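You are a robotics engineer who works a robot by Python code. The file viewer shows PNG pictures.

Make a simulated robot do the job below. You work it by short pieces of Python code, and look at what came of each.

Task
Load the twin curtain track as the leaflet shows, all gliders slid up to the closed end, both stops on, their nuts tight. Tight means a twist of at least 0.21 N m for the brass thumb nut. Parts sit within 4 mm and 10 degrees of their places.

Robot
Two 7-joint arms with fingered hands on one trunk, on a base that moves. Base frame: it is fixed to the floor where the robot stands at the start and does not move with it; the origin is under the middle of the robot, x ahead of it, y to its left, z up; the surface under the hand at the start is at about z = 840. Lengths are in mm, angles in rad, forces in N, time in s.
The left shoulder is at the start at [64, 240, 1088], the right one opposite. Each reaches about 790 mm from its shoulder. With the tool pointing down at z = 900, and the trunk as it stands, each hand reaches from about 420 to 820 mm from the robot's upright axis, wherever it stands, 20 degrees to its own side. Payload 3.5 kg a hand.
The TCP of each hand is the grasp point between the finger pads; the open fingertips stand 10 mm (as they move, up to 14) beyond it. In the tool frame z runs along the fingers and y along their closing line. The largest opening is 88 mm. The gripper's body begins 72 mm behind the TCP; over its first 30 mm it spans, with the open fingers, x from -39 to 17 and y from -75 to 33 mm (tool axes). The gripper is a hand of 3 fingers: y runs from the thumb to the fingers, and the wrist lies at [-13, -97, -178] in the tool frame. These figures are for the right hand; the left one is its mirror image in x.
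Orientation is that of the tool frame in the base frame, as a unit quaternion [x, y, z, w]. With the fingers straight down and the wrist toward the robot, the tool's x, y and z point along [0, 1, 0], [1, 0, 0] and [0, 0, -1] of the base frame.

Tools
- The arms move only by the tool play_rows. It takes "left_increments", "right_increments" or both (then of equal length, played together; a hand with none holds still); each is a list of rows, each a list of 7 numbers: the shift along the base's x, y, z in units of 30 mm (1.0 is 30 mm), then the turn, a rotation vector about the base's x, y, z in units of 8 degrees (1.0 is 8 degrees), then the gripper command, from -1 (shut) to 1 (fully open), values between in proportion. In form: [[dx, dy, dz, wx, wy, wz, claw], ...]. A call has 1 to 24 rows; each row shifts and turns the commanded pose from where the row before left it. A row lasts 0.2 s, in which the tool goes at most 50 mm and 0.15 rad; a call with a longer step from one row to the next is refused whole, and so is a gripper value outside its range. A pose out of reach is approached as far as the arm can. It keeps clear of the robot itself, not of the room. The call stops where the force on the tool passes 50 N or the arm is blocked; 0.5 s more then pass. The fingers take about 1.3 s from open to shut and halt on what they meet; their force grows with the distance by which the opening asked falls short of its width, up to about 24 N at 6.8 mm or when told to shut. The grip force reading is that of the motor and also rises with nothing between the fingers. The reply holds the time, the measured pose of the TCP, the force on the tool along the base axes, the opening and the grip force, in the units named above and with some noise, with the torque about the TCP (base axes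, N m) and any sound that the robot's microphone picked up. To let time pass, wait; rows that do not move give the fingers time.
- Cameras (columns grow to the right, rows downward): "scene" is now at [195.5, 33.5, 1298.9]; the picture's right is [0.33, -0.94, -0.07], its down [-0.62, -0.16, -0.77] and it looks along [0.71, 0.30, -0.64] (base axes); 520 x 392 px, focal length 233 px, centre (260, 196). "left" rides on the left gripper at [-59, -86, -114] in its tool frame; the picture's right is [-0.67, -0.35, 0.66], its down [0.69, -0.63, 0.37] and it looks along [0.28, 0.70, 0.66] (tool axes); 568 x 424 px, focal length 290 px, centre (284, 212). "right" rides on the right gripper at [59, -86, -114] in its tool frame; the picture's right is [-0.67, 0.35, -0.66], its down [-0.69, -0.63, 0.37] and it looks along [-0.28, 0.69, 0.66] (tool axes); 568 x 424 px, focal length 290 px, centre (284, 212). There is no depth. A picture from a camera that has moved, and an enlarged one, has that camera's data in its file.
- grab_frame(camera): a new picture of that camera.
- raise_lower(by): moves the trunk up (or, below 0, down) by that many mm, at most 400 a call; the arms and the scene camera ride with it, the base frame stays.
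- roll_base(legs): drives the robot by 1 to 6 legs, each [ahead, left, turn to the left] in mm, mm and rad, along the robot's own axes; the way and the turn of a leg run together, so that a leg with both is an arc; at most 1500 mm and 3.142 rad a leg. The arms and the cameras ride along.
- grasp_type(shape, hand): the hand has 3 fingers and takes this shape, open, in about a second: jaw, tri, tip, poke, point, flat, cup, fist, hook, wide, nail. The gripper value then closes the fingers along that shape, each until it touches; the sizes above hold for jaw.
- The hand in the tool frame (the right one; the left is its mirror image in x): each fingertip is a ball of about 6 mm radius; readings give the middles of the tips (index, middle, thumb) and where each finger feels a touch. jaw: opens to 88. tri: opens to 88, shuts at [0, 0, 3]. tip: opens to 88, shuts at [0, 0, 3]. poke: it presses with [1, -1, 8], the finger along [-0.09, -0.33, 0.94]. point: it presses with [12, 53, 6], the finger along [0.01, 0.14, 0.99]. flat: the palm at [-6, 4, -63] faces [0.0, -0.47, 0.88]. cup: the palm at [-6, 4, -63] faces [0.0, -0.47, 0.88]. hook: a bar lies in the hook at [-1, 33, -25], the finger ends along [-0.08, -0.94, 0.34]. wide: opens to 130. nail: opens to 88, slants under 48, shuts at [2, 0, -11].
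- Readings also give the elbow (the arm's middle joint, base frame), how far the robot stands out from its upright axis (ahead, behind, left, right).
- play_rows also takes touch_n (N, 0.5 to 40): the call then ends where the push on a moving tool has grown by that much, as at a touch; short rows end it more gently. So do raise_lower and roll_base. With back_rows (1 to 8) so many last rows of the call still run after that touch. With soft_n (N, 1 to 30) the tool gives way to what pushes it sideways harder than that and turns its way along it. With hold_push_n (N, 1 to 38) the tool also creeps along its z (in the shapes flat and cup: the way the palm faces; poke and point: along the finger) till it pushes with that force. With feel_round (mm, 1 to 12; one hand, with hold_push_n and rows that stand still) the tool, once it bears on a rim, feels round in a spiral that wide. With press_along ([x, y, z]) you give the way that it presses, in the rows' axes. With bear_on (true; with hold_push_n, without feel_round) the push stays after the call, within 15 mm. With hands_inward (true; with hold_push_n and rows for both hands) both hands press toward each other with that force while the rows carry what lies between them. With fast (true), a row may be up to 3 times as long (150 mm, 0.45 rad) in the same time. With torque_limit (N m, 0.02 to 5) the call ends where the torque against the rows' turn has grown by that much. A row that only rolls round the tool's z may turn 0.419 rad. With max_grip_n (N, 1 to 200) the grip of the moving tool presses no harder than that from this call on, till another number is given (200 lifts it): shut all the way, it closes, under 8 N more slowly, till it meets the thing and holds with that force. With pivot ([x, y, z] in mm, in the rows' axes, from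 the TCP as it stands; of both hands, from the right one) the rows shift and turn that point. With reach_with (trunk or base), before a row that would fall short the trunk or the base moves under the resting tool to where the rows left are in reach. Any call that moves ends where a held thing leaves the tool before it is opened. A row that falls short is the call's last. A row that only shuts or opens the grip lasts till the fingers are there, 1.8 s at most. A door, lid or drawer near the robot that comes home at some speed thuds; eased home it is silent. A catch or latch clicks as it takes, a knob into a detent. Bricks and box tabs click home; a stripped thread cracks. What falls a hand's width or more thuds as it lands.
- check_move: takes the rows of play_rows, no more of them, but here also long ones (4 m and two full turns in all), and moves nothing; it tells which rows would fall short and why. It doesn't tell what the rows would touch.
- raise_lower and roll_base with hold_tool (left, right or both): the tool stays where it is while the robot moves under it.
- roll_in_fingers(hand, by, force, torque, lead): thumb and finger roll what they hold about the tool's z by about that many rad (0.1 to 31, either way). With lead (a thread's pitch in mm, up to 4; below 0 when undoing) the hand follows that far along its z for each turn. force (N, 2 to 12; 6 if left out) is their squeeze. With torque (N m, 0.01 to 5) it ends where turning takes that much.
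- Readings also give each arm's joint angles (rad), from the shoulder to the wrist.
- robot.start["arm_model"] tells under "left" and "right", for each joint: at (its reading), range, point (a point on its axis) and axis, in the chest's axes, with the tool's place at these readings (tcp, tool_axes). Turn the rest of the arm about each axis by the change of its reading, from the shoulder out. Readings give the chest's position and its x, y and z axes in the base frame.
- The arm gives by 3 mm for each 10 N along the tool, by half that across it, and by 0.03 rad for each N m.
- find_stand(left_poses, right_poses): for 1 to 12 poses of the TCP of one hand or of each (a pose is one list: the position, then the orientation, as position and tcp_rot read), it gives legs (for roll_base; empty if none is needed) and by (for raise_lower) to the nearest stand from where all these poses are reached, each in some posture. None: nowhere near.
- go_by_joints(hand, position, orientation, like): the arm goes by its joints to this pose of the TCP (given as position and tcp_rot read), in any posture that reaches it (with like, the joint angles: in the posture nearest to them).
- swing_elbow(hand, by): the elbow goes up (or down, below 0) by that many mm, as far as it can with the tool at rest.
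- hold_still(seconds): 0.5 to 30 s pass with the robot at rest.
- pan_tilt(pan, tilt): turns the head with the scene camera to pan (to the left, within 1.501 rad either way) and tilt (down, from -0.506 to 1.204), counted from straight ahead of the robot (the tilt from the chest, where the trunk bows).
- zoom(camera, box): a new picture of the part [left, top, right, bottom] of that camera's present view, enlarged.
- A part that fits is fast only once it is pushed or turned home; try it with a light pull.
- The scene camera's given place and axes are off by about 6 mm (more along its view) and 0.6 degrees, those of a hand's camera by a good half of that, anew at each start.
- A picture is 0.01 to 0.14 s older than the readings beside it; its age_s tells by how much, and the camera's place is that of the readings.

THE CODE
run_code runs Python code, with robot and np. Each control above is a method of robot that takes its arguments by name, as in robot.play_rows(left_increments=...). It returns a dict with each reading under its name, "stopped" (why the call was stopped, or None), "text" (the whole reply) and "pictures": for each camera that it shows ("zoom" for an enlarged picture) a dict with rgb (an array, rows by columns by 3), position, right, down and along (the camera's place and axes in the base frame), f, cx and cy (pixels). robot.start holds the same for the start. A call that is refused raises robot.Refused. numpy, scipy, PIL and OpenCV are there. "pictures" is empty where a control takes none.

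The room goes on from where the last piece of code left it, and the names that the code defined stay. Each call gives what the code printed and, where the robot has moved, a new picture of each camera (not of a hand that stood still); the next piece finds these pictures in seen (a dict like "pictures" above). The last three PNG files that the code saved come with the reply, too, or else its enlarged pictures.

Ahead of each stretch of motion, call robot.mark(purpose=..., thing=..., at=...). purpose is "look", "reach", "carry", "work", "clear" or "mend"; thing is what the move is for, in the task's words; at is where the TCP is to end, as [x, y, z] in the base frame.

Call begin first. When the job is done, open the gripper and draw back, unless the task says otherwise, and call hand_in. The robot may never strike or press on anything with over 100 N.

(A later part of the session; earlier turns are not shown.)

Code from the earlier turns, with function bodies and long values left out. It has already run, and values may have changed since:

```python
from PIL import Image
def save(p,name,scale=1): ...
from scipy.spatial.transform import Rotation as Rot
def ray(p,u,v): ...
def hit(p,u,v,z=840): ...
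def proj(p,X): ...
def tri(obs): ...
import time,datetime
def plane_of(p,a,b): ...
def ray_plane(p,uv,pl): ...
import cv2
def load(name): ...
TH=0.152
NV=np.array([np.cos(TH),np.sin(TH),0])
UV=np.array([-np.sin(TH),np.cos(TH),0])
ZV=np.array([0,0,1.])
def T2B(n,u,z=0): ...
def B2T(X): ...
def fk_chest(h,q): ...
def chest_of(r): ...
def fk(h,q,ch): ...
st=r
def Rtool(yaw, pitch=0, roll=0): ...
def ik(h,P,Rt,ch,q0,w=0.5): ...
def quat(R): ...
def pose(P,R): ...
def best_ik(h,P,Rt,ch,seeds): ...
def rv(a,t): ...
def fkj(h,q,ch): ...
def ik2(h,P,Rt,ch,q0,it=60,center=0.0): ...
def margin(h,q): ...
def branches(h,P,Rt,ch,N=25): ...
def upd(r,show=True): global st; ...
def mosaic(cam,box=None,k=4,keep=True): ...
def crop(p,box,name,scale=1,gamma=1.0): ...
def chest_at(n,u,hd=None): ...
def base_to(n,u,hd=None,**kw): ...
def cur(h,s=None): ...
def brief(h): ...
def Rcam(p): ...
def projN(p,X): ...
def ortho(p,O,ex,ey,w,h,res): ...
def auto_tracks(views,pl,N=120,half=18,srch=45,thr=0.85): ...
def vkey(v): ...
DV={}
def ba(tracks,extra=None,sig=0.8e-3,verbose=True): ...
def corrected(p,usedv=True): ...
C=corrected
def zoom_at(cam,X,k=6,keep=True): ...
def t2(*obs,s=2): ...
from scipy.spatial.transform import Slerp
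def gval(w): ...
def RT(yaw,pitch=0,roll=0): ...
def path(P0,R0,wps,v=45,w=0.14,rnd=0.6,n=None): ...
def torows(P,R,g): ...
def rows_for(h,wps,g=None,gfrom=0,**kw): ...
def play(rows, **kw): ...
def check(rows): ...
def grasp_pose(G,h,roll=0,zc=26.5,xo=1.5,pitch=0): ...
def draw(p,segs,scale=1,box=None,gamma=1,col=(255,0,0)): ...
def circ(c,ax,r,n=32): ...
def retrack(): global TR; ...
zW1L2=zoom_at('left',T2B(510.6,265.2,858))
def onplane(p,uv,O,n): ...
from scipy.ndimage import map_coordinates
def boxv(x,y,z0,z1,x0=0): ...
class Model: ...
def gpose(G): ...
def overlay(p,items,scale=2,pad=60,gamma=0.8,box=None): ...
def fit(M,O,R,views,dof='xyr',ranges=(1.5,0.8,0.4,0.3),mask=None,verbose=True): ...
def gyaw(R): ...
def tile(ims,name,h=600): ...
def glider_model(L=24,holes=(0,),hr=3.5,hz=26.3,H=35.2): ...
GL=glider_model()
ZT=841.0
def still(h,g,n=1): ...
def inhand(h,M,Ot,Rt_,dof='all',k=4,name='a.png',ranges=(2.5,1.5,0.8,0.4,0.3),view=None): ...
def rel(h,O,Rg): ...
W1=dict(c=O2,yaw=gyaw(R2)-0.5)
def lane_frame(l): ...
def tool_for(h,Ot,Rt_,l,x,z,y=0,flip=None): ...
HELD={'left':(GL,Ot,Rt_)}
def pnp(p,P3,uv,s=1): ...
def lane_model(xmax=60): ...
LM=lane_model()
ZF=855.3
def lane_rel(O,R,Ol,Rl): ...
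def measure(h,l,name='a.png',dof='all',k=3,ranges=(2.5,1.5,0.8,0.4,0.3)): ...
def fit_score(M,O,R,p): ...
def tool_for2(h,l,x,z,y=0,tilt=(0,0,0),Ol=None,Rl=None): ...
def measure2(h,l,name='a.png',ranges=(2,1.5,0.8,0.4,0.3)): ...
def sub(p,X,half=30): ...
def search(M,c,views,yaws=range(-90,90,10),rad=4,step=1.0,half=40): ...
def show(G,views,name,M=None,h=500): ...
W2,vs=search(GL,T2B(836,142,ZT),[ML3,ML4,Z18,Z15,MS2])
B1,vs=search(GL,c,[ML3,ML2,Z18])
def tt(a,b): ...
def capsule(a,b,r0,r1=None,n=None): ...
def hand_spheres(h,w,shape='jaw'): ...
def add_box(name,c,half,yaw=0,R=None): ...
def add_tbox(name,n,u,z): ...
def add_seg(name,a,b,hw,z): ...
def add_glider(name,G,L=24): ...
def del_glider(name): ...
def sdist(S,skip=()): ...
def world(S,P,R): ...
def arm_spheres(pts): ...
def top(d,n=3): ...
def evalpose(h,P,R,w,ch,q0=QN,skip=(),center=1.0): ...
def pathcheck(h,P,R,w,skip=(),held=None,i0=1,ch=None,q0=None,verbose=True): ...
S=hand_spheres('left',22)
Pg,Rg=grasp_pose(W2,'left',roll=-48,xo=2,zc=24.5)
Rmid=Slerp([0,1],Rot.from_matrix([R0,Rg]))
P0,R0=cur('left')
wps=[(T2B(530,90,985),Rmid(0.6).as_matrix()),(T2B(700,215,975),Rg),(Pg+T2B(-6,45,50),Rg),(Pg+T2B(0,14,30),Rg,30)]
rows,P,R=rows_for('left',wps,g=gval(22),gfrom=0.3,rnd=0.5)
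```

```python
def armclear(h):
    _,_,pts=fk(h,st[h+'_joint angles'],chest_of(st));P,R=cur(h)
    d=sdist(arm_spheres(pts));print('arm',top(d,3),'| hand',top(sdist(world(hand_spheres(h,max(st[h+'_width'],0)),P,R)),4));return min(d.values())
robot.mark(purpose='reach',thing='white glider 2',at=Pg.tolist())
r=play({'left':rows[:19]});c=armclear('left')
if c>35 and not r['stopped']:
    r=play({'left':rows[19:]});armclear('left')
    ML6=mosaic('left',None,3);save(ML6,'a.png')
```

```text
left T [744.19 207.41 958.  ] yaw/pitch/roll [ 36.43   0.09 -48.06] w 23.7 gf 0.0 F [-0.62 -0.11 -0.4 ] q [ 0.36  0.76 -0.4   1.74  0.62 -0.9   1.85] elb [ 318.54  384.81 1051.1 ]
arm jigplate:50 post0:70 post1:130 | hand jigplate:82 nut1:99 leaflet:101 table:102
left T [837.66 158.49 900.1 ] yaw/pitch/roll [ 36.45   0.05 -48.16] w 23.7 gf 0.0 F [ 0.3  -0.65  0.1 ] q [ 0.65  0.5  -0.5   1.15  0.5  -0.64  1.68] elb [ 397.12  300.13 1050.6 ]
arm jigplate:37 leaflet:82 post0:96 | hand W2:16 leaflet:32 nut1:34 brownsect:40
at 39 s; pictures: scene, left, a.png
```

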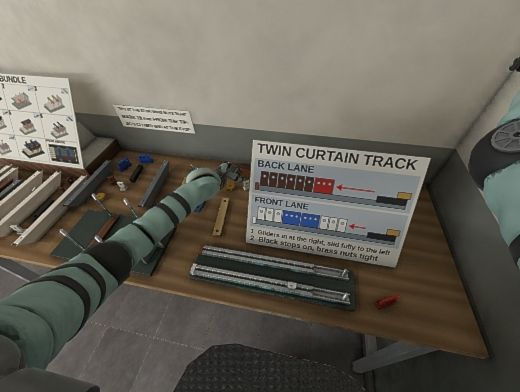

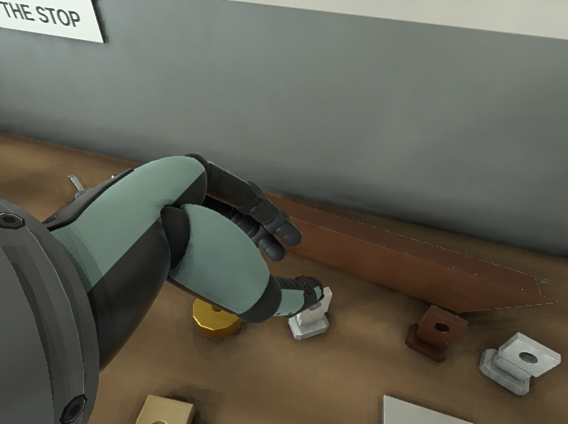

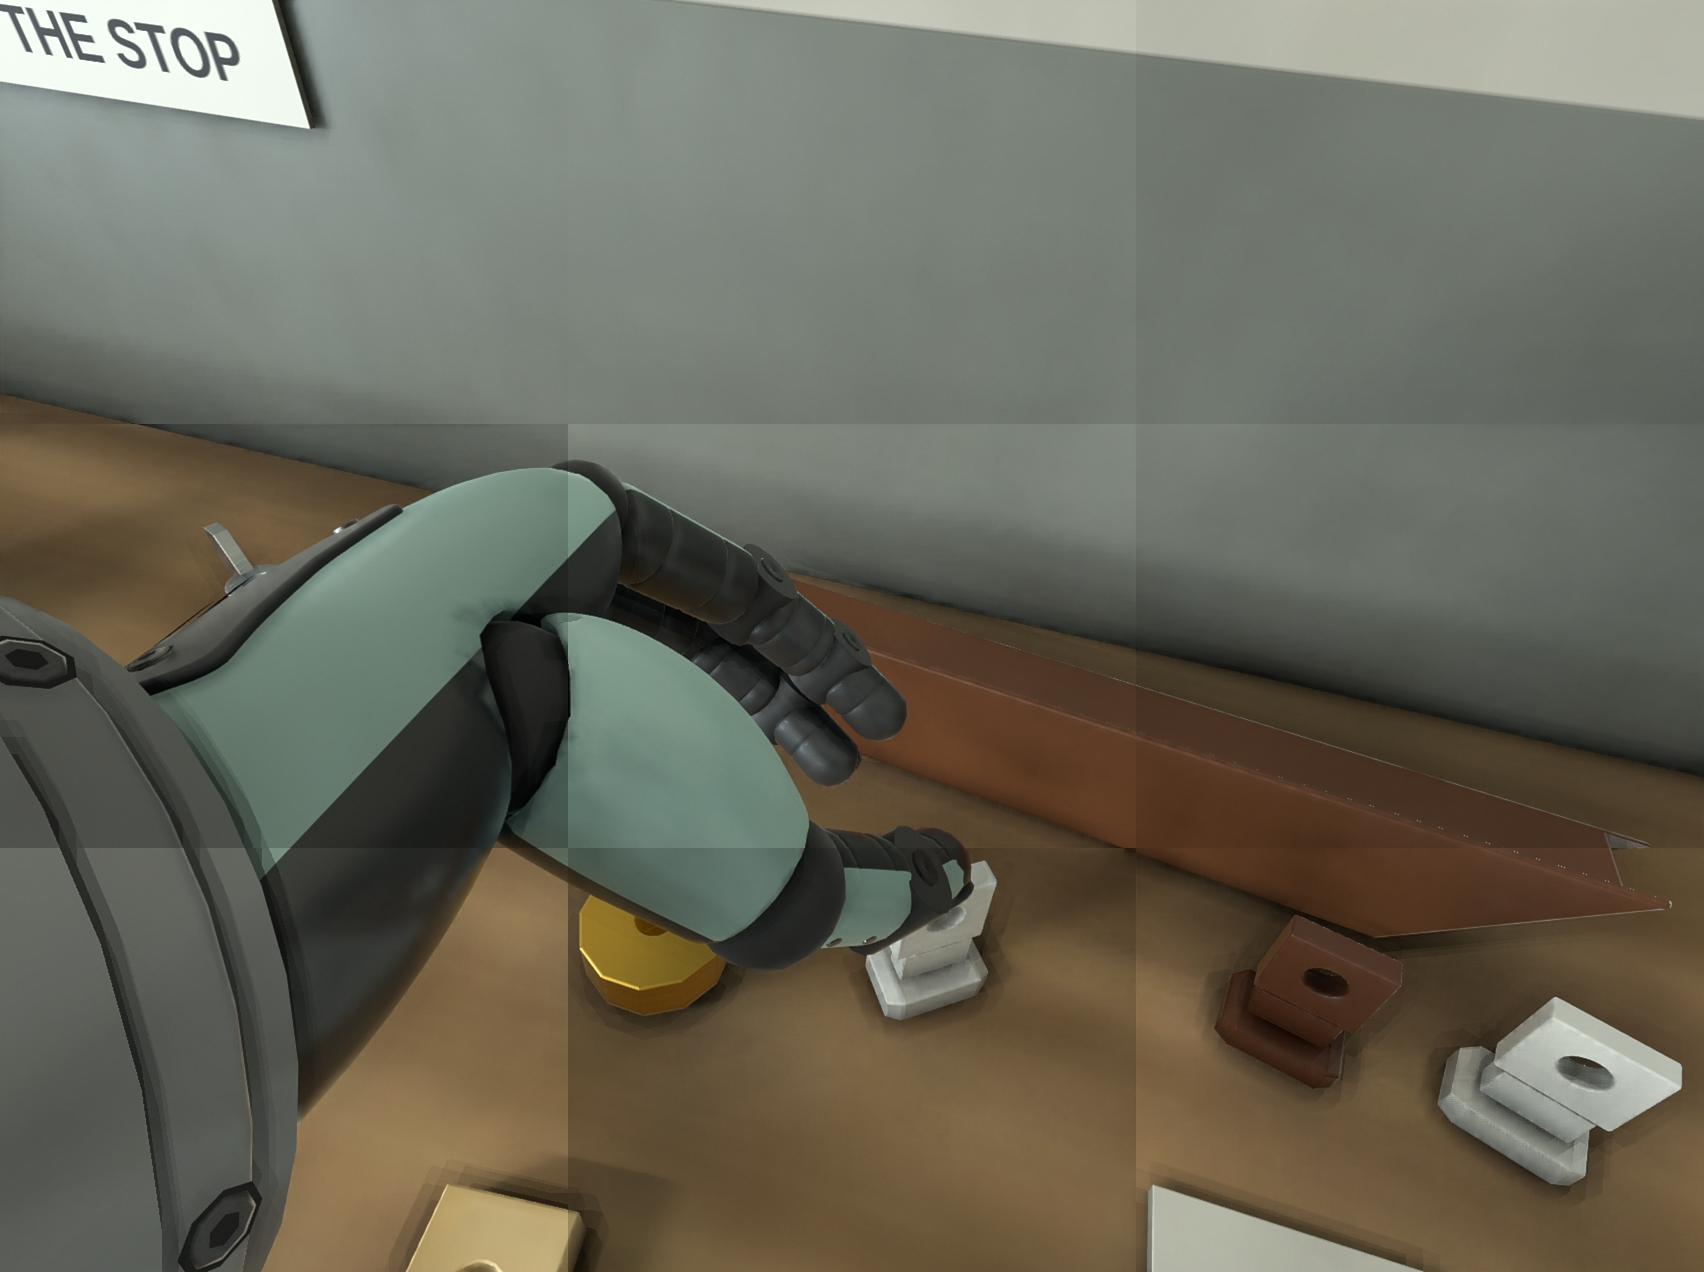

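```python
z=zoom_at('left',W2['c']+17*ZV,k=6);O,R=fit(GL,*gpose(W2),[z]);W2=dict(c=O,yaw=gyaw(R),M=GL);print('W2',B2T(O),W2['yaw'])
zb=zoom_at('left',B1['c']+17*ZV,k=5);O,R=fit(GL,*gpose(B1),[zb]);print('B1',B2T(O),gyaw(R));B1=dict(c=O,yaw=gyaw(R),M=GL)
c=hit(C(ML6),1586,1072,ZT+26.3);c[2]=ZT
W3,vs=search(GL,c,[ML6]);print('W3',B2T(W3['c']),W3['yaw'])
tile([overlay(z,[(GL,*gpose(W2))]),overlay(zb,[(GL,*gpose(B1))]),overlay(vs[0],[(GL,*gpose(W3))],scale=3)],'a.png')
print('bottom',B2T(hit(C(ML6),1372,936,ZT)),B2T(hit(C(ML6),1132,848,ZT)),B2T(hit(C(ML6),870,760,ZT)))
a=hit(C(ML6),1372,936,ZT);b=hit(C(ML6),870,760,ZT);nn=np.cross(b-a,ZV);nn/=np.linalg.norm(nn)
for uv in[(1668,908),(1132,737),(870,652)]:print('top',B2T(ray_plane(C(ML6),uv,(nn,a))))
print('far top',B2T(hit(C(ML6),1650,845,881)),B2T(hit(C(ML6),810,587,881)))
print('nut',B2T(hit(C(ML6),640,990,856)),B2T(hit(C(ML6),645,1016,ZT)))
```

```text
fit n 263 inliers 191 med 0.11
W2 [838.76 142.81 841.  ] 37.25098671340999
fit n 323 inliers 280 med 0.07
B1 [849.17  66.27 841.  ] -13.630411783946176
fit n 342 inliers 221 med 0.1
W3 [845.68  20.28 841.  ] -21.709953816590026
bottom [882.03  41.1  841.  ] [889.31  98.78 841.  ] [895.65 171.12 841.  ]
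top [877.93   1.89 879.62]
top [889.18 109.35 879.68]
top [896.01 174.49 880.18]
far top [893.5    0.33 881.  ] [914.85 196.47 881.  ]
nut [809.36 196.64 856.  ] [810.99 197.8  841.  ]
at 39 s; pictures: a.png
```

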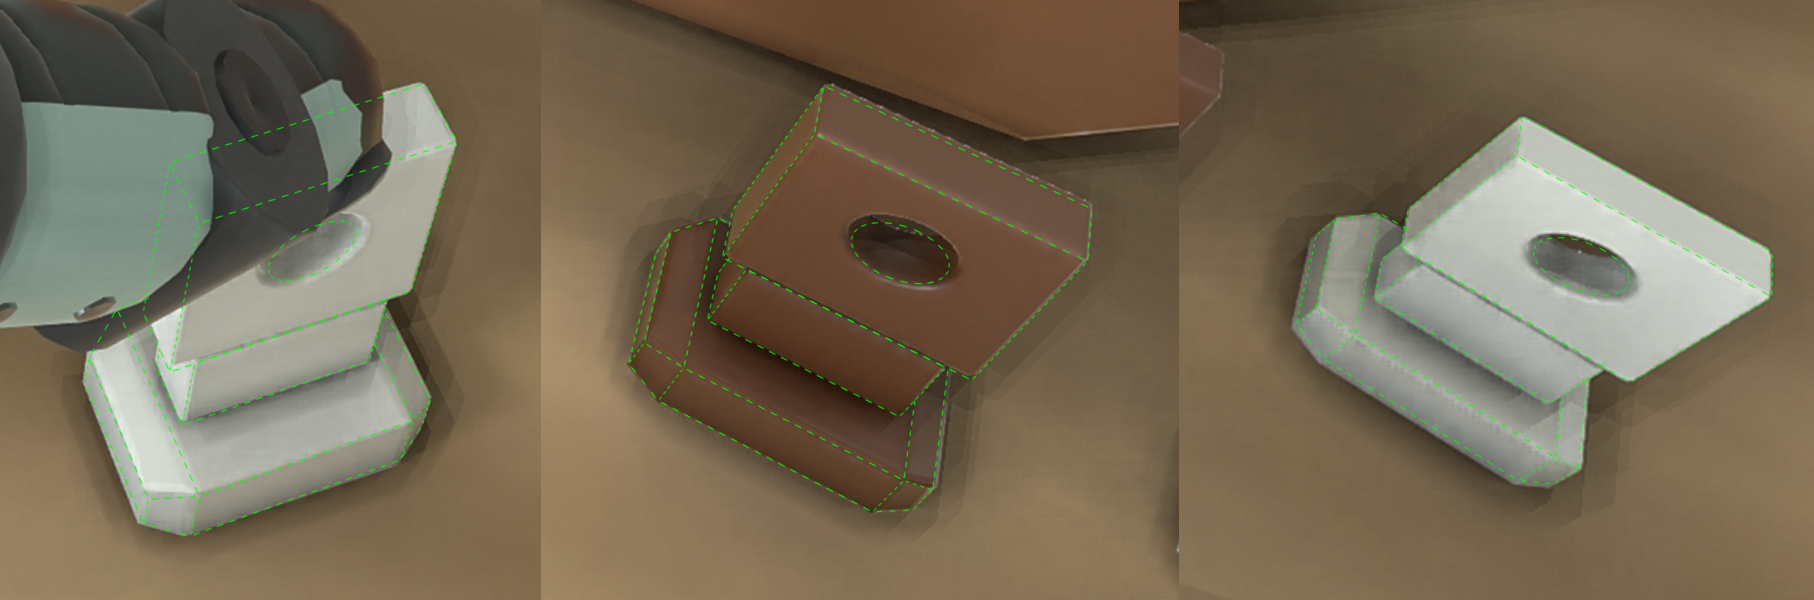

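```python
GL=glider_model(hr=3.9)
add_seg('brownsect',(885.8,0),(911.5,245),8,(841,880.5));add_glider('B1',B1);add_glider('W3',W3)
Pg,Rg=grasp_pose(W2,'left',roll=-48,xo=2,zc=24.8)
rows,P,R=rows_for('left',[(Pg+T2B(-1.5,2,12),Rg,18),(Pg,Rg,12)],rnd=0.3)
pathcheck('left',P,R,24)
r=play({'left':rows});armclear('left')
Ot,Rt_=rel('left',*gpose(W2));print('tips in glider frame',(np.array(st['left_fingertips'])-Ot)@Rt_)
r=play({'left':still('left',gval(2.0))},max_grip_n=6);print(st['left_fingertips'],st.get('left_touch'))
def report(h,name='a.png',**kw):
    M,Ot,Rt_=HELD[h];O2,R2,z=inhand(h,M,Ot,Rt_,name=name,**kw);HELD[h]=(M,O2,R2)
    print('shift in part frame',Rt_.T@(O2-Ot),'rot',np.degrees(Rot.from_matrix(Rt_.T@R2).as_rotvec()))
    print('tips in part frame',((np.array(st[h+'_fingertips'])-O2)@R2).round(1).tolist())
HELD['left']=(GL,Ot,Rt_);report('left')
```

```text
4 rows | hand W2:8@3 W2_foot:11@4 table:14@4 leaflet:17@3 nut1:19@4 | arm jigplate:38@1 leaflet:62@4 | held  | margin 0.8 ik err 0.0
left T [839.39 142.75 869.7 ] yaw/pitch/roll [ 37.02   0.03 -48.16] w 23.7 gf 0.1 F [ 0.43 -0.47  0.2 ] q [ 0.65  0.41 -0.49  1.03  0.38 -0.55  1.68] elb [ 402.95  273.44 1042.9 ]
arm jigplate:44 leaflet:62 trackB:84 | hand W2:8 W2_foot:11 table:14 leaflet:17
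tips in glider frame [[  6.36  17.15  30.29]
 [ -3.1   17.38  19.57]
 [  2.83 -16.44  27.71]]
left T [839.32 142.96 869.7 ] yaw/pitch/roll [ 36.96   0.17 -48.11] w 5.6 gf 4.6 F [ 0.89 -0.14  0.1 ] q [ 0.65  0.41 -0.49  1.03  0.38 -0.55  1.68] elb [ 402.95  273.44 1042.9 ]
[[-4.9, 5.9, 2.8], [9.1, 5.6, 3.1], [-0.2, -9.9, 2.7]] [[-5.8, 1.6, 3.0], [9.5, -0.2, 3.2], [-1.6, -4.0, 2.4]]
fit n 176 inliers 103 med 0.15
shift in part frame [3.52 0.95 1.32] rot [  2.86  -5.2  -18.49]
tips in part frame [[2.8, 7.7, 28.6], [-6.6, 3.9, 18.9], [4.5, -8.5, 26.0]]
at 42 s; pictures: scene, left, a.png
```

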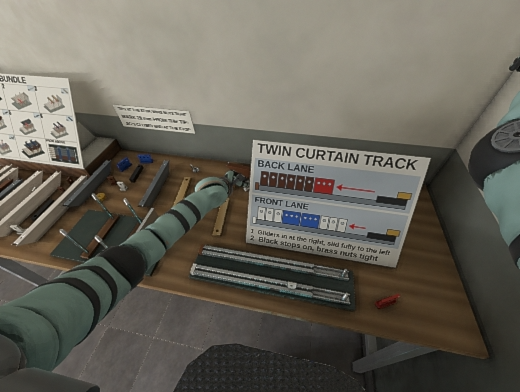

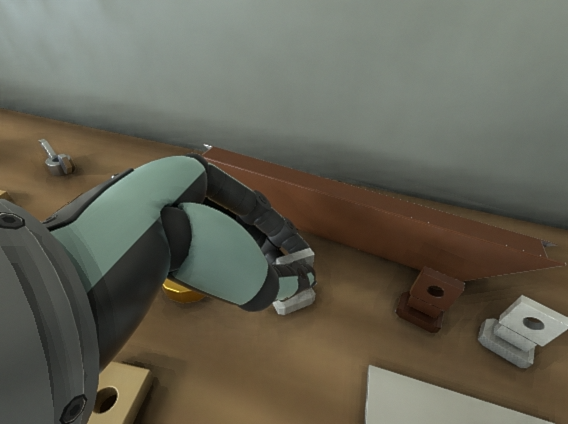

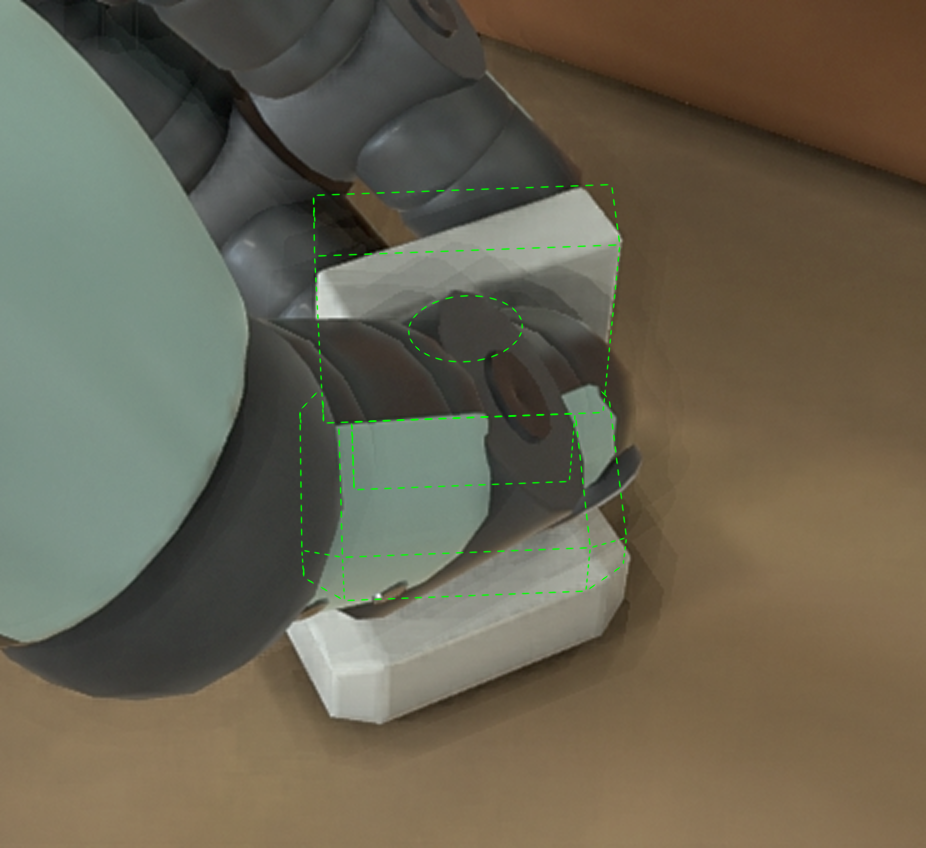

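```python
def hand_mask(h,s=None,grow=0.3):
    s=st if s is None else s
    P,R=cur(h,s);ft=np.array(s[h+'_fingertips']);w=-2*ft[2,1]-12.4
    S=world(hand_spheres(h,w),P,R)
    def m(p,X,uv):
        c=C(p)['position'];d=X-c;L=np.linalg.norm(d,axis=1);d=d/L[:,None];v=S[:,:3]-c
        t=d@v.T;d2=(v**2).sum(1)[None]-t**2;r=S[:,3]+grow
        return ~((d2<r**2)&(t<L[:,None])&(t>0)).any(1)
    return m
def fit_score(M,O,R,p,mask=None):
    pc=C(p);v=M.visible(R.T@(pc['position']-O));P=M.P[v]@R.T+O;D=M.D[v]@R.T
    uv,zz=projN(pc,P);t=projN(pc,P+.1*D)[0]-uv;t/=np.linalg.norm(t,axis=1)[:,None]+1e-9;nn=np.c_[-t[:,1],t[:,0]]
    if 'sm' not in p: p['sm']=cv2.GaussianBlur((np.asarray(p['rgb']).astype(np.float32)/255)**0.6,(0,0),1.1)
    im=p['sm'];f=lambda S:np.stack([map_coordinates(im[...,c],[S[:,1]-.5,S[:,0]-.5],order=1,mode='nearest') for c in range(3)],-1)
    g=np.minimum(np.linalg.norm(f(uv+1.5*nn)-f(uv-1.5*nn),axis=1),0.08)/0.08
    if mask is not None:g=g[mask(p,P,uv)]
    return float((g-0.25).sum())
def report(h,name='a.png',extra=(),k=5,starts=None,pivot=(0,0,25)):
    M,Ot,Rt_=HELD[h];P,R=cur(h);O,Rg=P+R@Ot,R@Rt_;z=zoom_at(h,O+Rg@M.P.mean(0),k=k);mk=hand_mask(h)
    piv=O+Rg@np.array(pivot,float);out=[]
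    for rvv in starts or [(0,0,0),(7,0,0),(-7,0,0),(14,0,0),(-14,0,0),(0,0,7),(0,0,-7),(0,7,0),(0,-7,0)]:
        dR=Rot.from_rotvec(Rg@np.radians(rvv)).as_matrix()
        try:O2,R2=fit(M,piv+dR@(O-piv),dR@Rg,[z]+list(extra),dof='all',ranges=(1.2,0.8,0.5,0.3),mask=mk,verbose=False)
        except Exception as e:continue
        out.append((sum(fit_score(M,O2,R2,v,mk) for v in [z]+list(extra)),O2,R2))
    out.sort(key=lambda a:-a[0]);s,O2,R2=out[0]
    Image.fromarray(overlay(z,[(M,O2,R2)],pad=100)).save(name)
    O2,R2=rel(h,O2,R2);HELD[h]=(M,O2,R2)
    print('scores',[round(o[0]) for o in out],'shift in part frame',Rt_.T@(O2-Ot),'rot',np.degrees(Rot.from_matrix(Rt_.T@R2).as_rotvec()))
    print('tips in part frame',((np.array(st[h+'_fingertips'])-O2)@R2).round(1).tolist())
HELD['left']=(GL,Ot,Rt_);t0=time.time();report('left');print(time.time()-t0)
```

```text
scores [0, 0, 0, 0, 0, 0, 0, 0, 0] shift in part frame [ 0.  0. -0.] rot [ 0. -0. -0.]
tips in part frame [[5.8, 6.3, 30.5], [-3.3, 6.1, 19.8], [2.5, -9.4, 27.1]]
2.336760997772217
at 42 s; pictures: a.png
```

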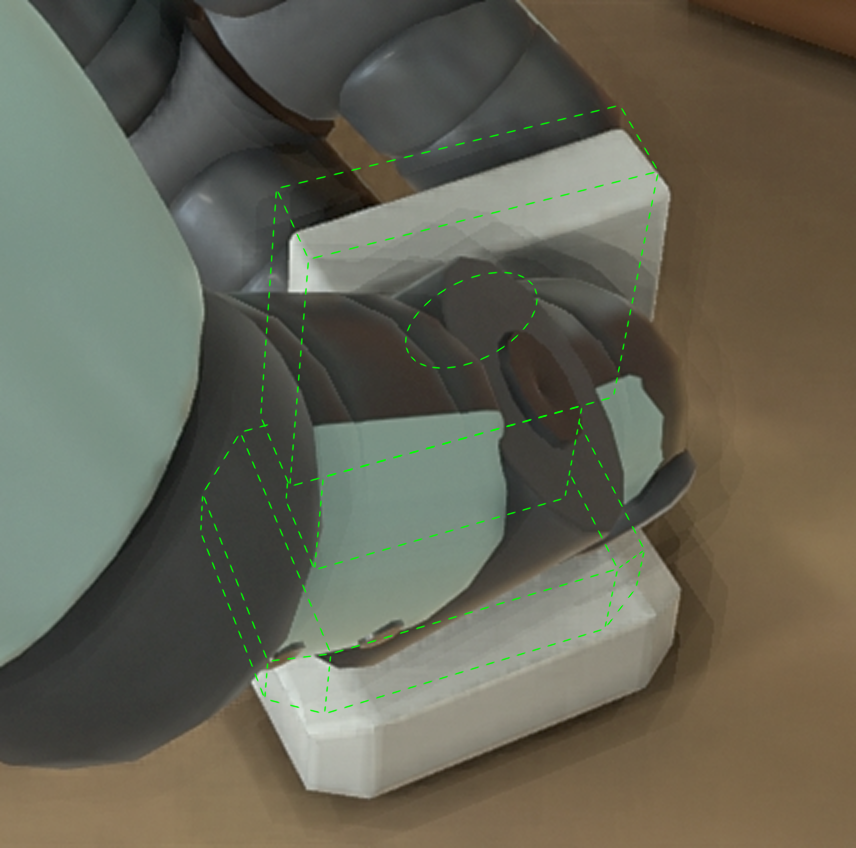

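```python
def hand_mask(h,s=None,grow=0.3):
    s=st if s is None else s
    P,R=cur(h,s);ft=np.array(s[h+'_fingertips']);w=-2*ft[2,1]-12.4
    S=hand_spheres(h,w);S=world(S[S[:,2]>-68],P,R)
    def m(p,X,uv):
        c=C(p)['position'];d=X-c;L=np.linalg.norm(d,axis=1);d=d/L[:,None];v=S[:,:3]-c
        t=d@v.T;d2=(v**2).sum(1)[None]-t**2;r=S[:,3]+grow
        return ~((d2<r**2)&(t<L[:,None])&(t>0)).any(1)
    return m
def recentre(h):
    M,Ot,Rt_=HELD[h];ft=np.array(st[h+'_fingertips']);g=(ft-Ot)@Rt_
    HELD[h]=(M,Ot+Rt_[:,1]*0.5*(g[2,1]+g[:2,1].mean()),Rt_)
HELD['left']=(GL,Ot,Rt_);recentre('left');report('left')
```

```text
scores [79, 78, 55, 51, 51, 51, 41, 28, 27] shift in part frame [-0.72 -4.84  1.81] rot [-4.8  -0.22  4.78]
tips in part frame [[7.6, 9.8, 29.6], [-1.5, 11.1, 19.0], [3.0, -5.4, 24.9]]
at 42 s; pictures: a.png
```

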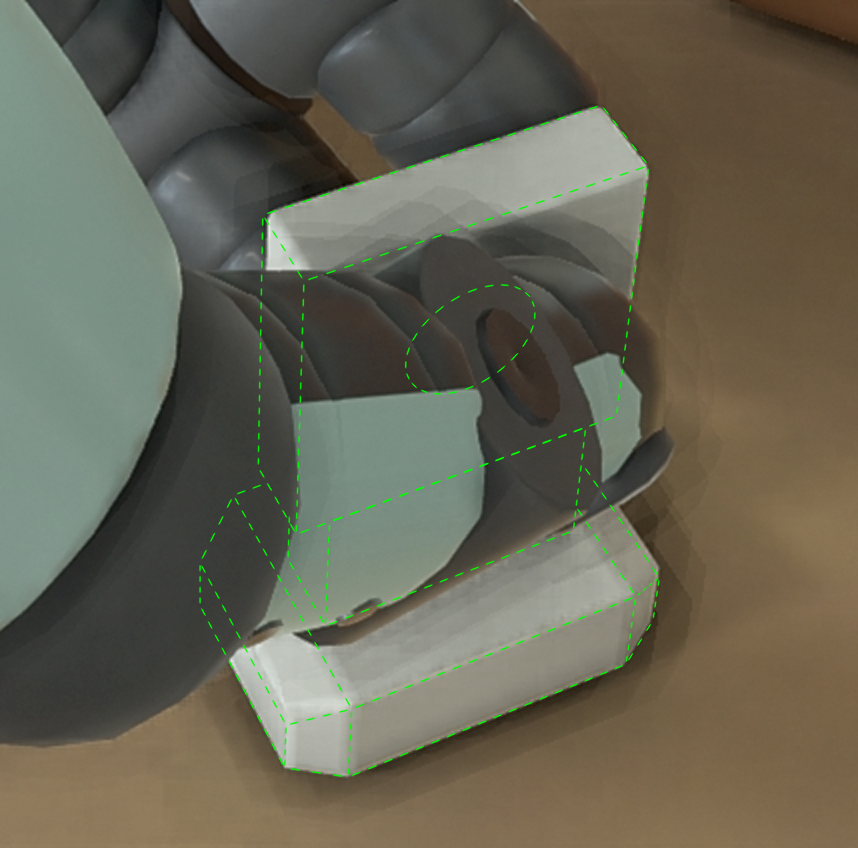

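```python
for nm,v,G in(('W1',zW1L2,W1),('W2',z,W2),('B1',zb,B1),('W3',ML6,W3)):
    O,R=fit(GL,*gpose(G),[v],dof='xyzr',ranges=(1.2,0.8,0.5,0.3,0.3),verbose=False);print(nm,B2T(O),round(gyaw(R),1))
del_glider('W2')
Ph,Rh=tool_for('left',*HELD['left'][1:],'F',-22,17)
print(B2T(Ph),np.degrees(Rot.from_matrix(Rtool(TH).T@Rh).as_euler('ZXY')))
P0,R0=cur('left');Rm=Slerp([0,1],Rot.from_matrix([R0,Rh]))
wps=[(P0+T2B(-3,8,25),R0,20),(P0+T2B(-40,50,60),R0),(T2B(640,180,945),Rm(0.3).as_matrix()),(T2B(540,40,945),Rm(0.7).as_matrix()),(Ph+T2B(0,15,35),Rh),(Ph,Rh,25)]
rows,P,R=rows_for('left',wps,rnd=0.5)
pathcheck('left',P,R,6,held=HELD['left'])
print(robot.check_move(left_increments=rows[:24])['text'])
```

```text
W1 [511.01 266.44 842.5 ] -82.2
W2 [838.81 142.79 840.9 ] 37.4
B1 [849.02  66.38 841.3 ] -13.6
W3 [845.25  20.77 841.67] -21.2
[ 508.8  -132.2   899.66] [  4.61  -4.75 -47.72]
17 rows | hand leaflet:18@1 table:18@1 nut1:20@1 trackF:20@17 trackB:29@17 | arm jigplate:27@4 leaflet:65@1 | held table:6@1 trackF:6@17 gF:18@14 | margin 0.26 ik err 0.0
every row is in reach
left fingertips at the last pose, as now bent (base frame): [[528.0, -59.0, 901.0], [527.0, -49.0, 891.0], [513.0, -56.0, 897.0]]
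at 42 s; pictures: scene
```

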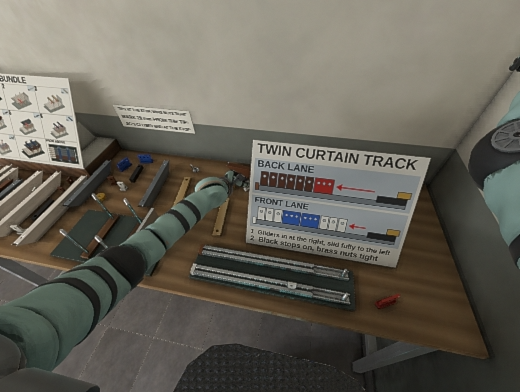

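```python
robot.mark(purpose='carry',thing='white glider 2 to the front lane',at=Ph.tolist())
r=play({'left':rows[:3]});print(st['left_fingertips'],st.get('left_touch'))
R_old=HELD['left'][2];report('left',starts=[(0,0,0),(7,0,0),(-7,0,0)])
if np.degrees(Rot.from_matrix(R_old.T@HELD['left'][2]).magnitude())<4 and st['left_grasp_force']>3:
    r=play({'left':rows[3:]});print(st['left_fingertips'],st.get('left_touch'))
    report('left',starts=[(0,0,0),(7,0,0),(-7,0,0)],name='b.png')
    measure2('left','F',name='c.png',ranges=(1.2,0.8,0.5,0.3))
```

```text
left T [809.4  183.36 920.9 ] yaw/pitch/roll [ 37.21  -0.03 -47.86] w 4.5 gf 6.6 F [-1.1   0.07 -0.7 ] q [ 0.55  0.59 -0.46  1.37  0.53 -0.76  1.74] elb [ 371.99  332.21 1046.5 ]
[[-4.9, 5.9, 2.8], [9.1, 5.6, 3.1], [-0.1, -7.5, 1.4]] [[-5.3, 1.9, 2.9], [8.8, -0.5, 3.7], [-2.1, -3.5, 1.6]]
scores [84, 82, 47] shift in part frame [ 0.13 -0.49  0.41] rot [ 0.63  0.23 -1.05]
tips in part frame [[7.1, 10.7, 29.1], [-1.9, 11.8, 18.5], [2.0, -2.1, 25.5]]
left T [ 507.99 -131.23  899.7 ] yaw/pitch/roll [ -4.09  -5.06 -47.49] w 4.5 gf 5.9 F [-1.07  0.27 -0.3 ] q [ 0.2   0.32 -0.94  1.98  0.23 -0.9   1.6 ] elb [265.98 262.96 967.3 ]
[[-4.9, 5.9, 2.8], [9.1, 5.6, 3.1], [-0.1, -7.5, 1.4]] [[-5.1, 2.2, 3.6], [9.0, -0.5, 2.0], [-1.8, -4.7, 1.7]]
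scores [90, 58, 23] shift in part frame [ 1.19  0.64 -0.07] rot [-2.46  1.67  0.87]
tips in part frame [[5.2, 8.7, 29.7], [-3.5, 10.4, 18.9], [0.0, -3.9, 25.4]]
fit n 458 inliers 259 med 0.2
part in lane [-22.66  -0.19  16.27] [ 1.97 -2.74  0.47]
at 47 s; pictures: scene, left, a.png, b.png, c.png
```

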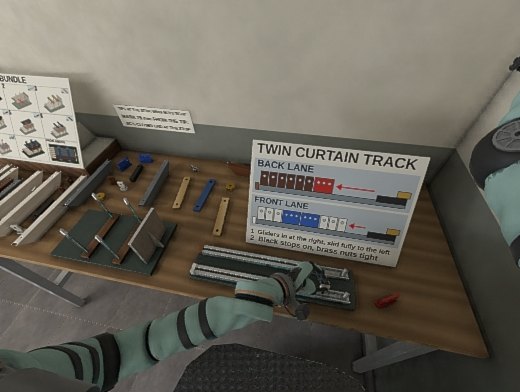

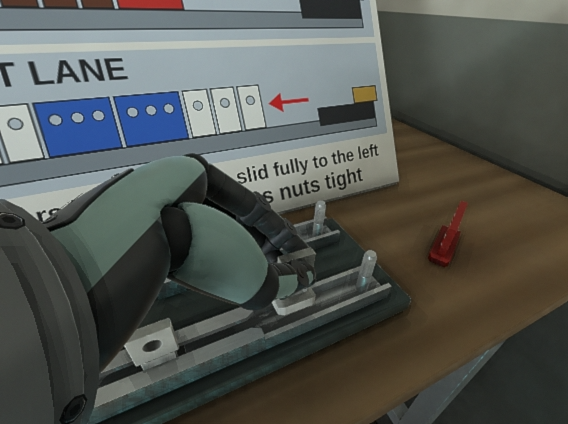

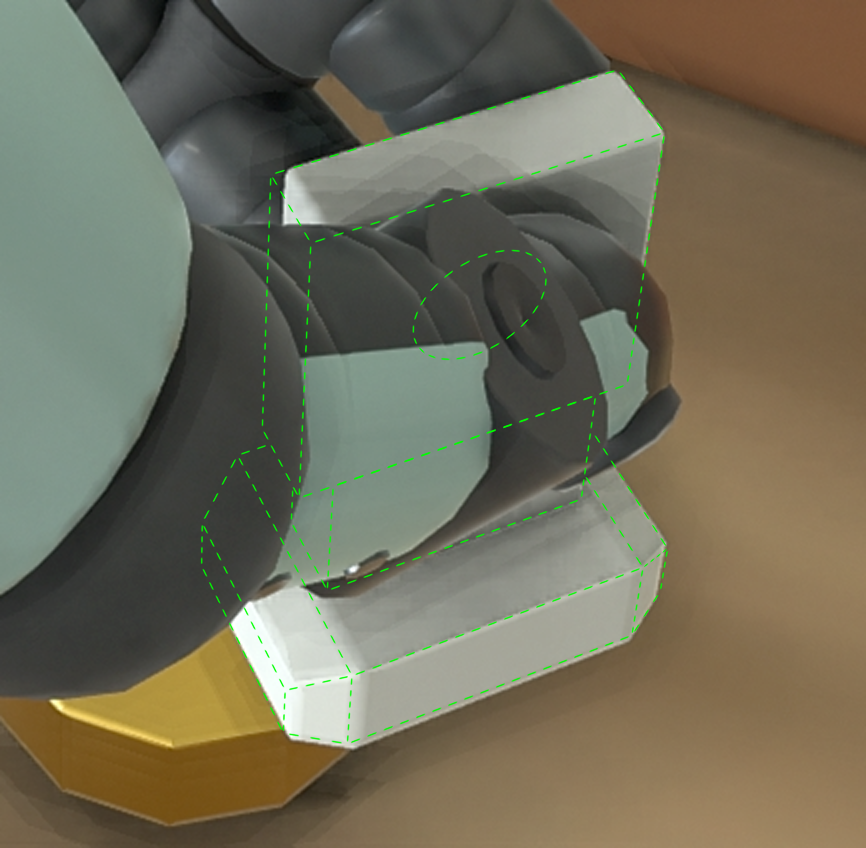

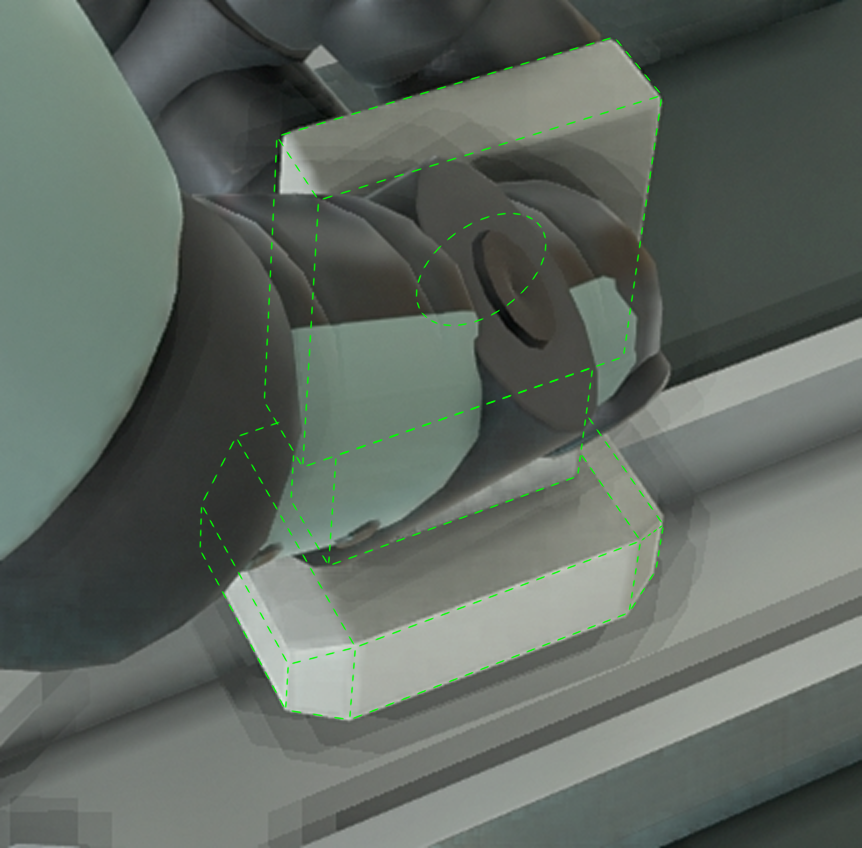

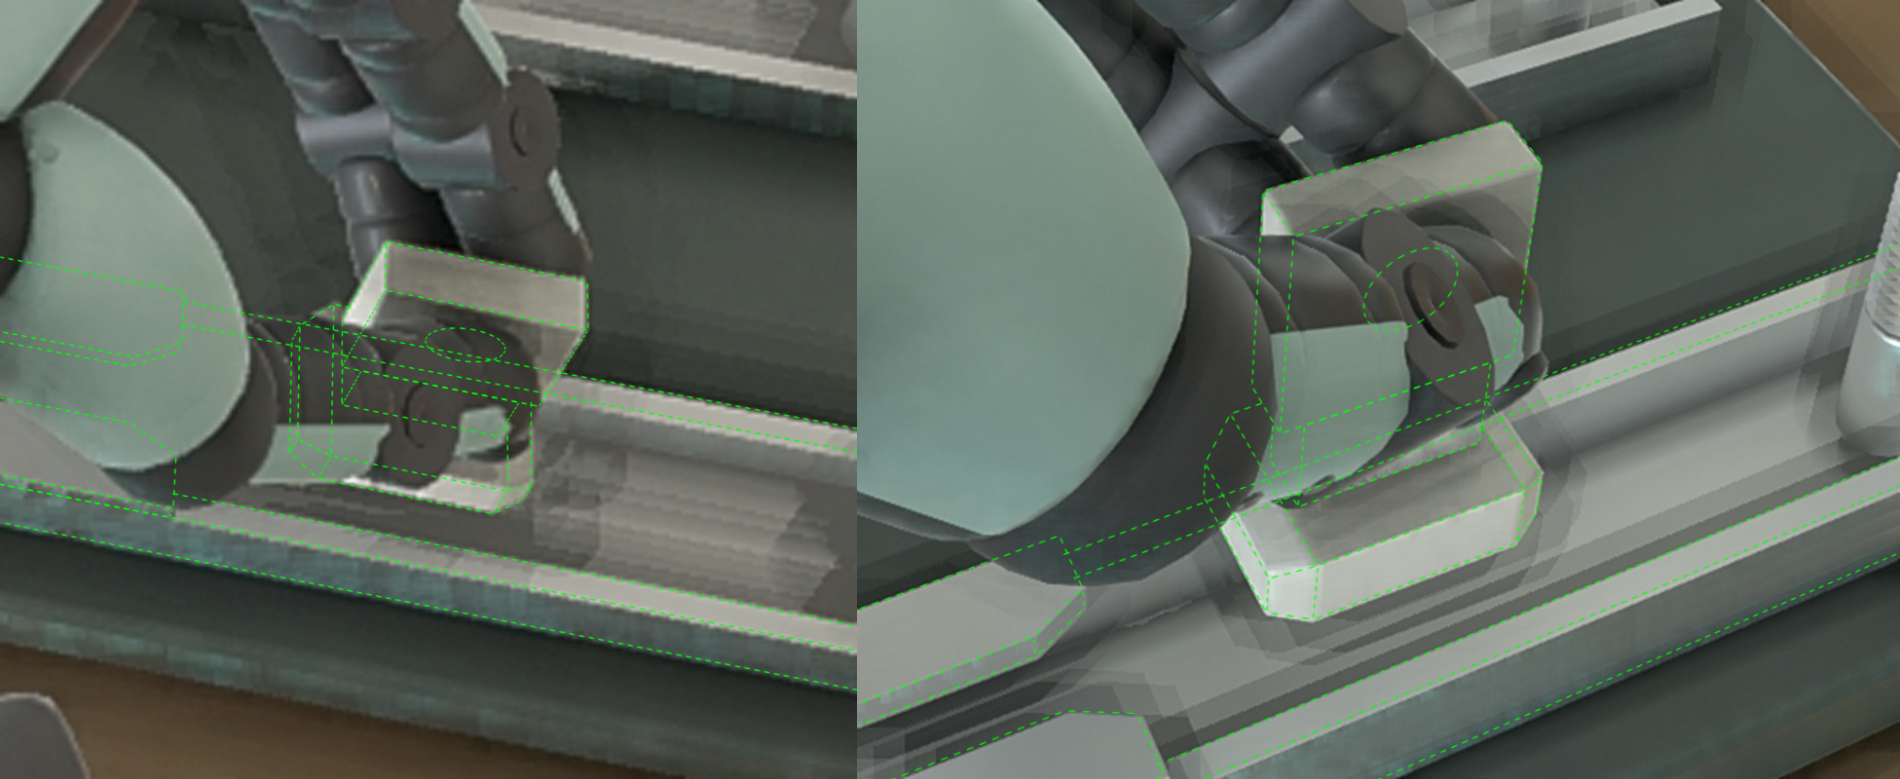

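```python
def glider_model(L=24,holes=(0,),hr=3.9,hz=26.3,H=35.2):
    a=L/2;foot=[]
    for sx in(-1,1):
        for sy in(-1,1):
            foot+=[[sx*a,sy*6,0],[sx*a,sy*6,4.6],[sx*(a-3),sy*8.0,0],[sx*(a-3),sy*8.0,6.3]]
    M=Model([np.array(foot,float),boxv(a-4,2.5,6.3,15.4),boxv(a-2,2.5,15.4,H)],[((x,sy*2.5,hz),(0,1,0),hr) for x in holes for sy in(-1,1)]);M.L=L
    return M
GL=glider_model();HELD['left']=(GL,)+HELD['left'][1:]
def measure2(h,l,name='a.png',ranges=(1.2,0.8,0.5,0.3),dof='all'):
    M,Ot,Rt_=HELD[h];P,R=cur(h);O,R=P+R@Ot,R@Rt_;Ol,Rl=lane_frame(l);mk=hand_mask(h)
    zA=zoom_at(h,O+14*ZV,k=4 if M.L<30 else 3);zs=zoom_at('scene',O+14*ZV,k=6)
    O,R=fit(M,O,R,[zA,zs],dof=dof,ranges=ranges,mask=mk,verbose=False);HELD[h]=(M,)+rel(h,O,R)
    pos,ang=lane_rel(O,R,Ol,Rl);print('part in lane',pos,ang)
    tile([overlay(zs,[(M,O,R),(LM,Ol,Rl)],scale=4,box=[130,80,390,310]),overlay(zA,[(M,O,R),(LM,Ol,Rl)],box=[0,0,568,424])],name,700)
    return pos,ang
def lower(h,l,x,y=0,z=0.4):
    Pa,Ra=tool_for2(h,l,x,10.5,y=y);Pd,Rd=tool_for2(h,l,x,z,y=y)
    rows,P,R=rows_for(h,[(Pa,Ra,6),(Pd,Rd,5)],w=0.06,rnd=0)
    return play({h:rows},touch_n=3.5)
r=lower('left','F',-20)
pos,ang=measure2('left','F')
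```

```text
STOPPED: stopped in row 5 (left hand): the force on the tool changed by as much as was asked; the commanded pose now lies on the row's line, as far along as the tool got
left T [ 506.93 -128.24  890.5 ] yaw/pitch/roll [ -4.43  -6.87 -49.97] w 5.0 gf 6.4 F [-0.21  0.64 -1.  ] q [ 0.17  0.34 -0.94  1.95  0.16 -0.75  1.57] elb [256.86 266.78 968.  ]
part in lane [-21.32   0.98   8.09] [ 1.66 -0.37 -0.75]
at 49 s; pictures: scene, left, a.png
```

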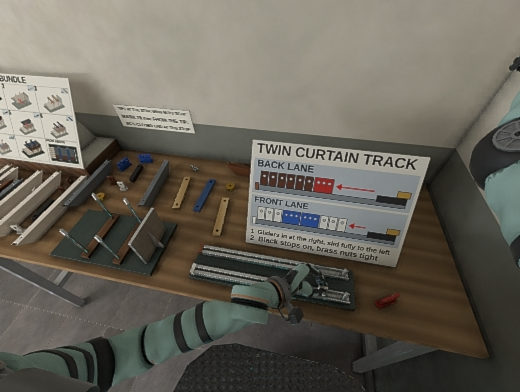

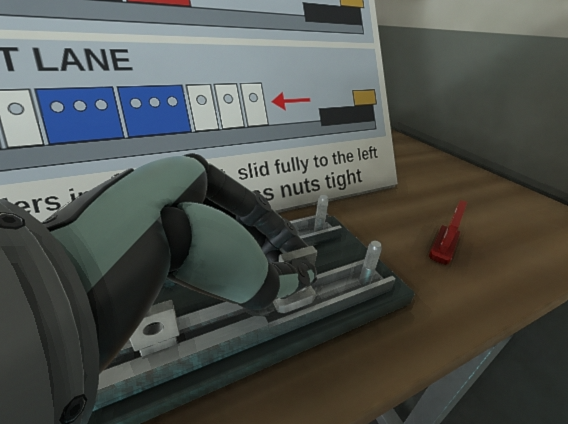

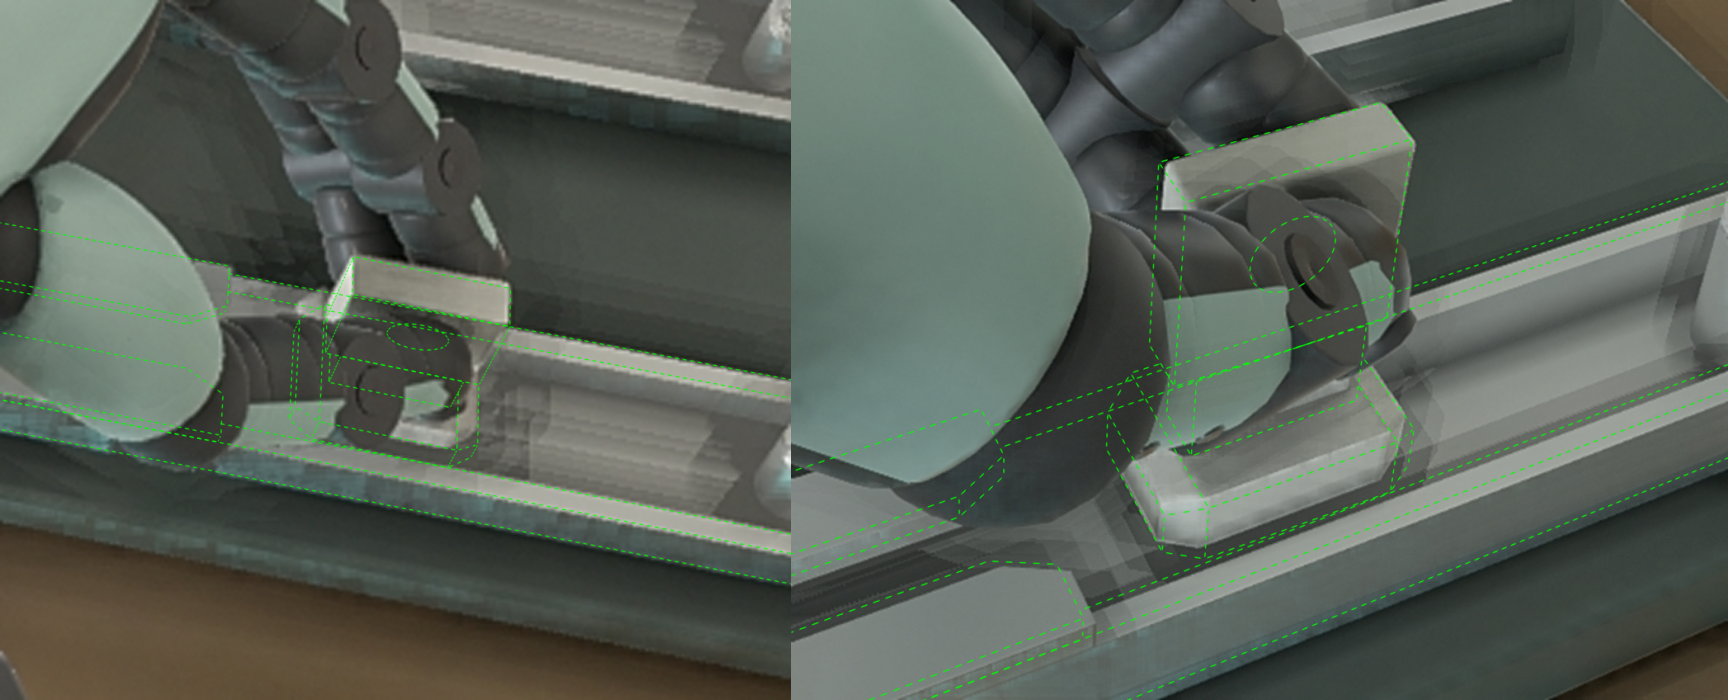

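```python
def fitlane(v,l,mk=None,items=()):
    Ol,Rl=lane_frame(l)
    def m(p,X,uv):
        ok=np.ones(len(X),bool) if mk is None else mk(p,X,uv)
        for M,O,R in items:
            hull=cv2.convexHull(projN(C(p),M.P@R.T+O)[0].astype(np.float32))
            ok&=np.array([cv2.pointPolygonTest(hull,(float(a),float(b)),True)<-3 for a,b in uv])
        return ok
    O2,R2=fit(LM,Ol,Rl,[v],dof='xy',ranges=(1.5,0.8,0.5,0.3),mask=m,verbose=False)
    return O2-Ol
def shifted(v,d):
    q=dict(v);q.pop('sm',None);c=C(v);q['position']=v['position']-d;DV[vkey(q)]=DV.get(vkey(v),np.zeros(6));return q
def measure3(h,l,name='a.png',starts=[(0,0,0),(5,0,0),(-5,0,0),(-10,0,0),(10,0,0)],use_scene=True,dof='all',lowcut=None):
    M,Ot,Rt_=HELD[h];P,R=cur(h);O,Rg=P+R@Ot,R@Rt_;Ol,Rl=lane_frame(l);mk0=hand_mask(h)
    zA=zoom_at(h,O+14*ZV,k=4 if M.L<30 else 3);zw=zoom_at(h,Ol-20*Rl[:,0],k=2.2);zs=zoom_at('scene',O+14*ZV,k=6)
    dh=fitlane(zw,l,mk0,[(M,O,Rg)]);ds=fitlane(zs,l,mk0,[(M,O,Rg)]);ds=ds-Rl[:,0]*(ds@Rl[:,0])+Rl[:,0]*(dh@Rl[:,0])*0
    # both views are referred to the lane as the hand camera sees it
    vs=[zA]+([shifted(zs,ds-dh)] if use_scene else [])
    def mk(p,X,uv):
        ok=mk0(p,X,uv)
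        return ok&((X[:,2]>ZF+lowcut) if lowcut else True)
    piv=O+Rg@np.array([0,0,25.]);out=[]
    for rvv in starts:
        dR=Rot.from_rotvec(Rg@np.radians(rvv)).as_matrix()
        O2,R2=fit(M,piv+dR@(O-piv),dR@Rg,vs,dof=dof,ranges=(1.2,0.8,0.5,0.3),mask=mk,verbose=False)
        out.append((sum(fit_score(M,O2,R2,v,mk) for v in vs),O2,R2))
    out.sort(key=lambda a:-a[0]);_,O,Rg=out[0]
    HELD[h]=(M,)+rel(h,O-dh,Rg)
    pos,ang=lane_rel(O,Rg,Ol+dh,Rl);print('lane seen',Rl.T@dh,Rl.T@ds,'scores',[round(o[0]) for o in out],'part in lane',pos,ang)
    tile([overlay(shifted(zs,ds-dh),[(M,O,Rg),(LM,Ol+dh,Rl)],scale=4,box=[130,80,390,310]),overlay(zA,[(M,O,Rg),(LM,Ol+dh,Rl)],box=[0,0,568,424])],name,750)
    return pos,ang
pos,ang=measure3('left','F')
print(st['left_fingertips'],st.get('left_touch'))
```

```text
lane seen [-0.82  0.9   0.  ] [-0.    0.29  0.  ] scores [196, 196, 171, 168, 166] part in lane [-20.92  -1.85   7.78] [-1.5  -0.85  1.07]
[[-4.9, 5.9, 2.8], [9.1, 5.6, 3.1], [-1.2, -8.0, 1.9]] [[-5.8, 2.0, 3.5], [8.8, 0.1, 2.9], [-1.5, -4.6, 3.0]]
at 49 s; pictures: a.png
```

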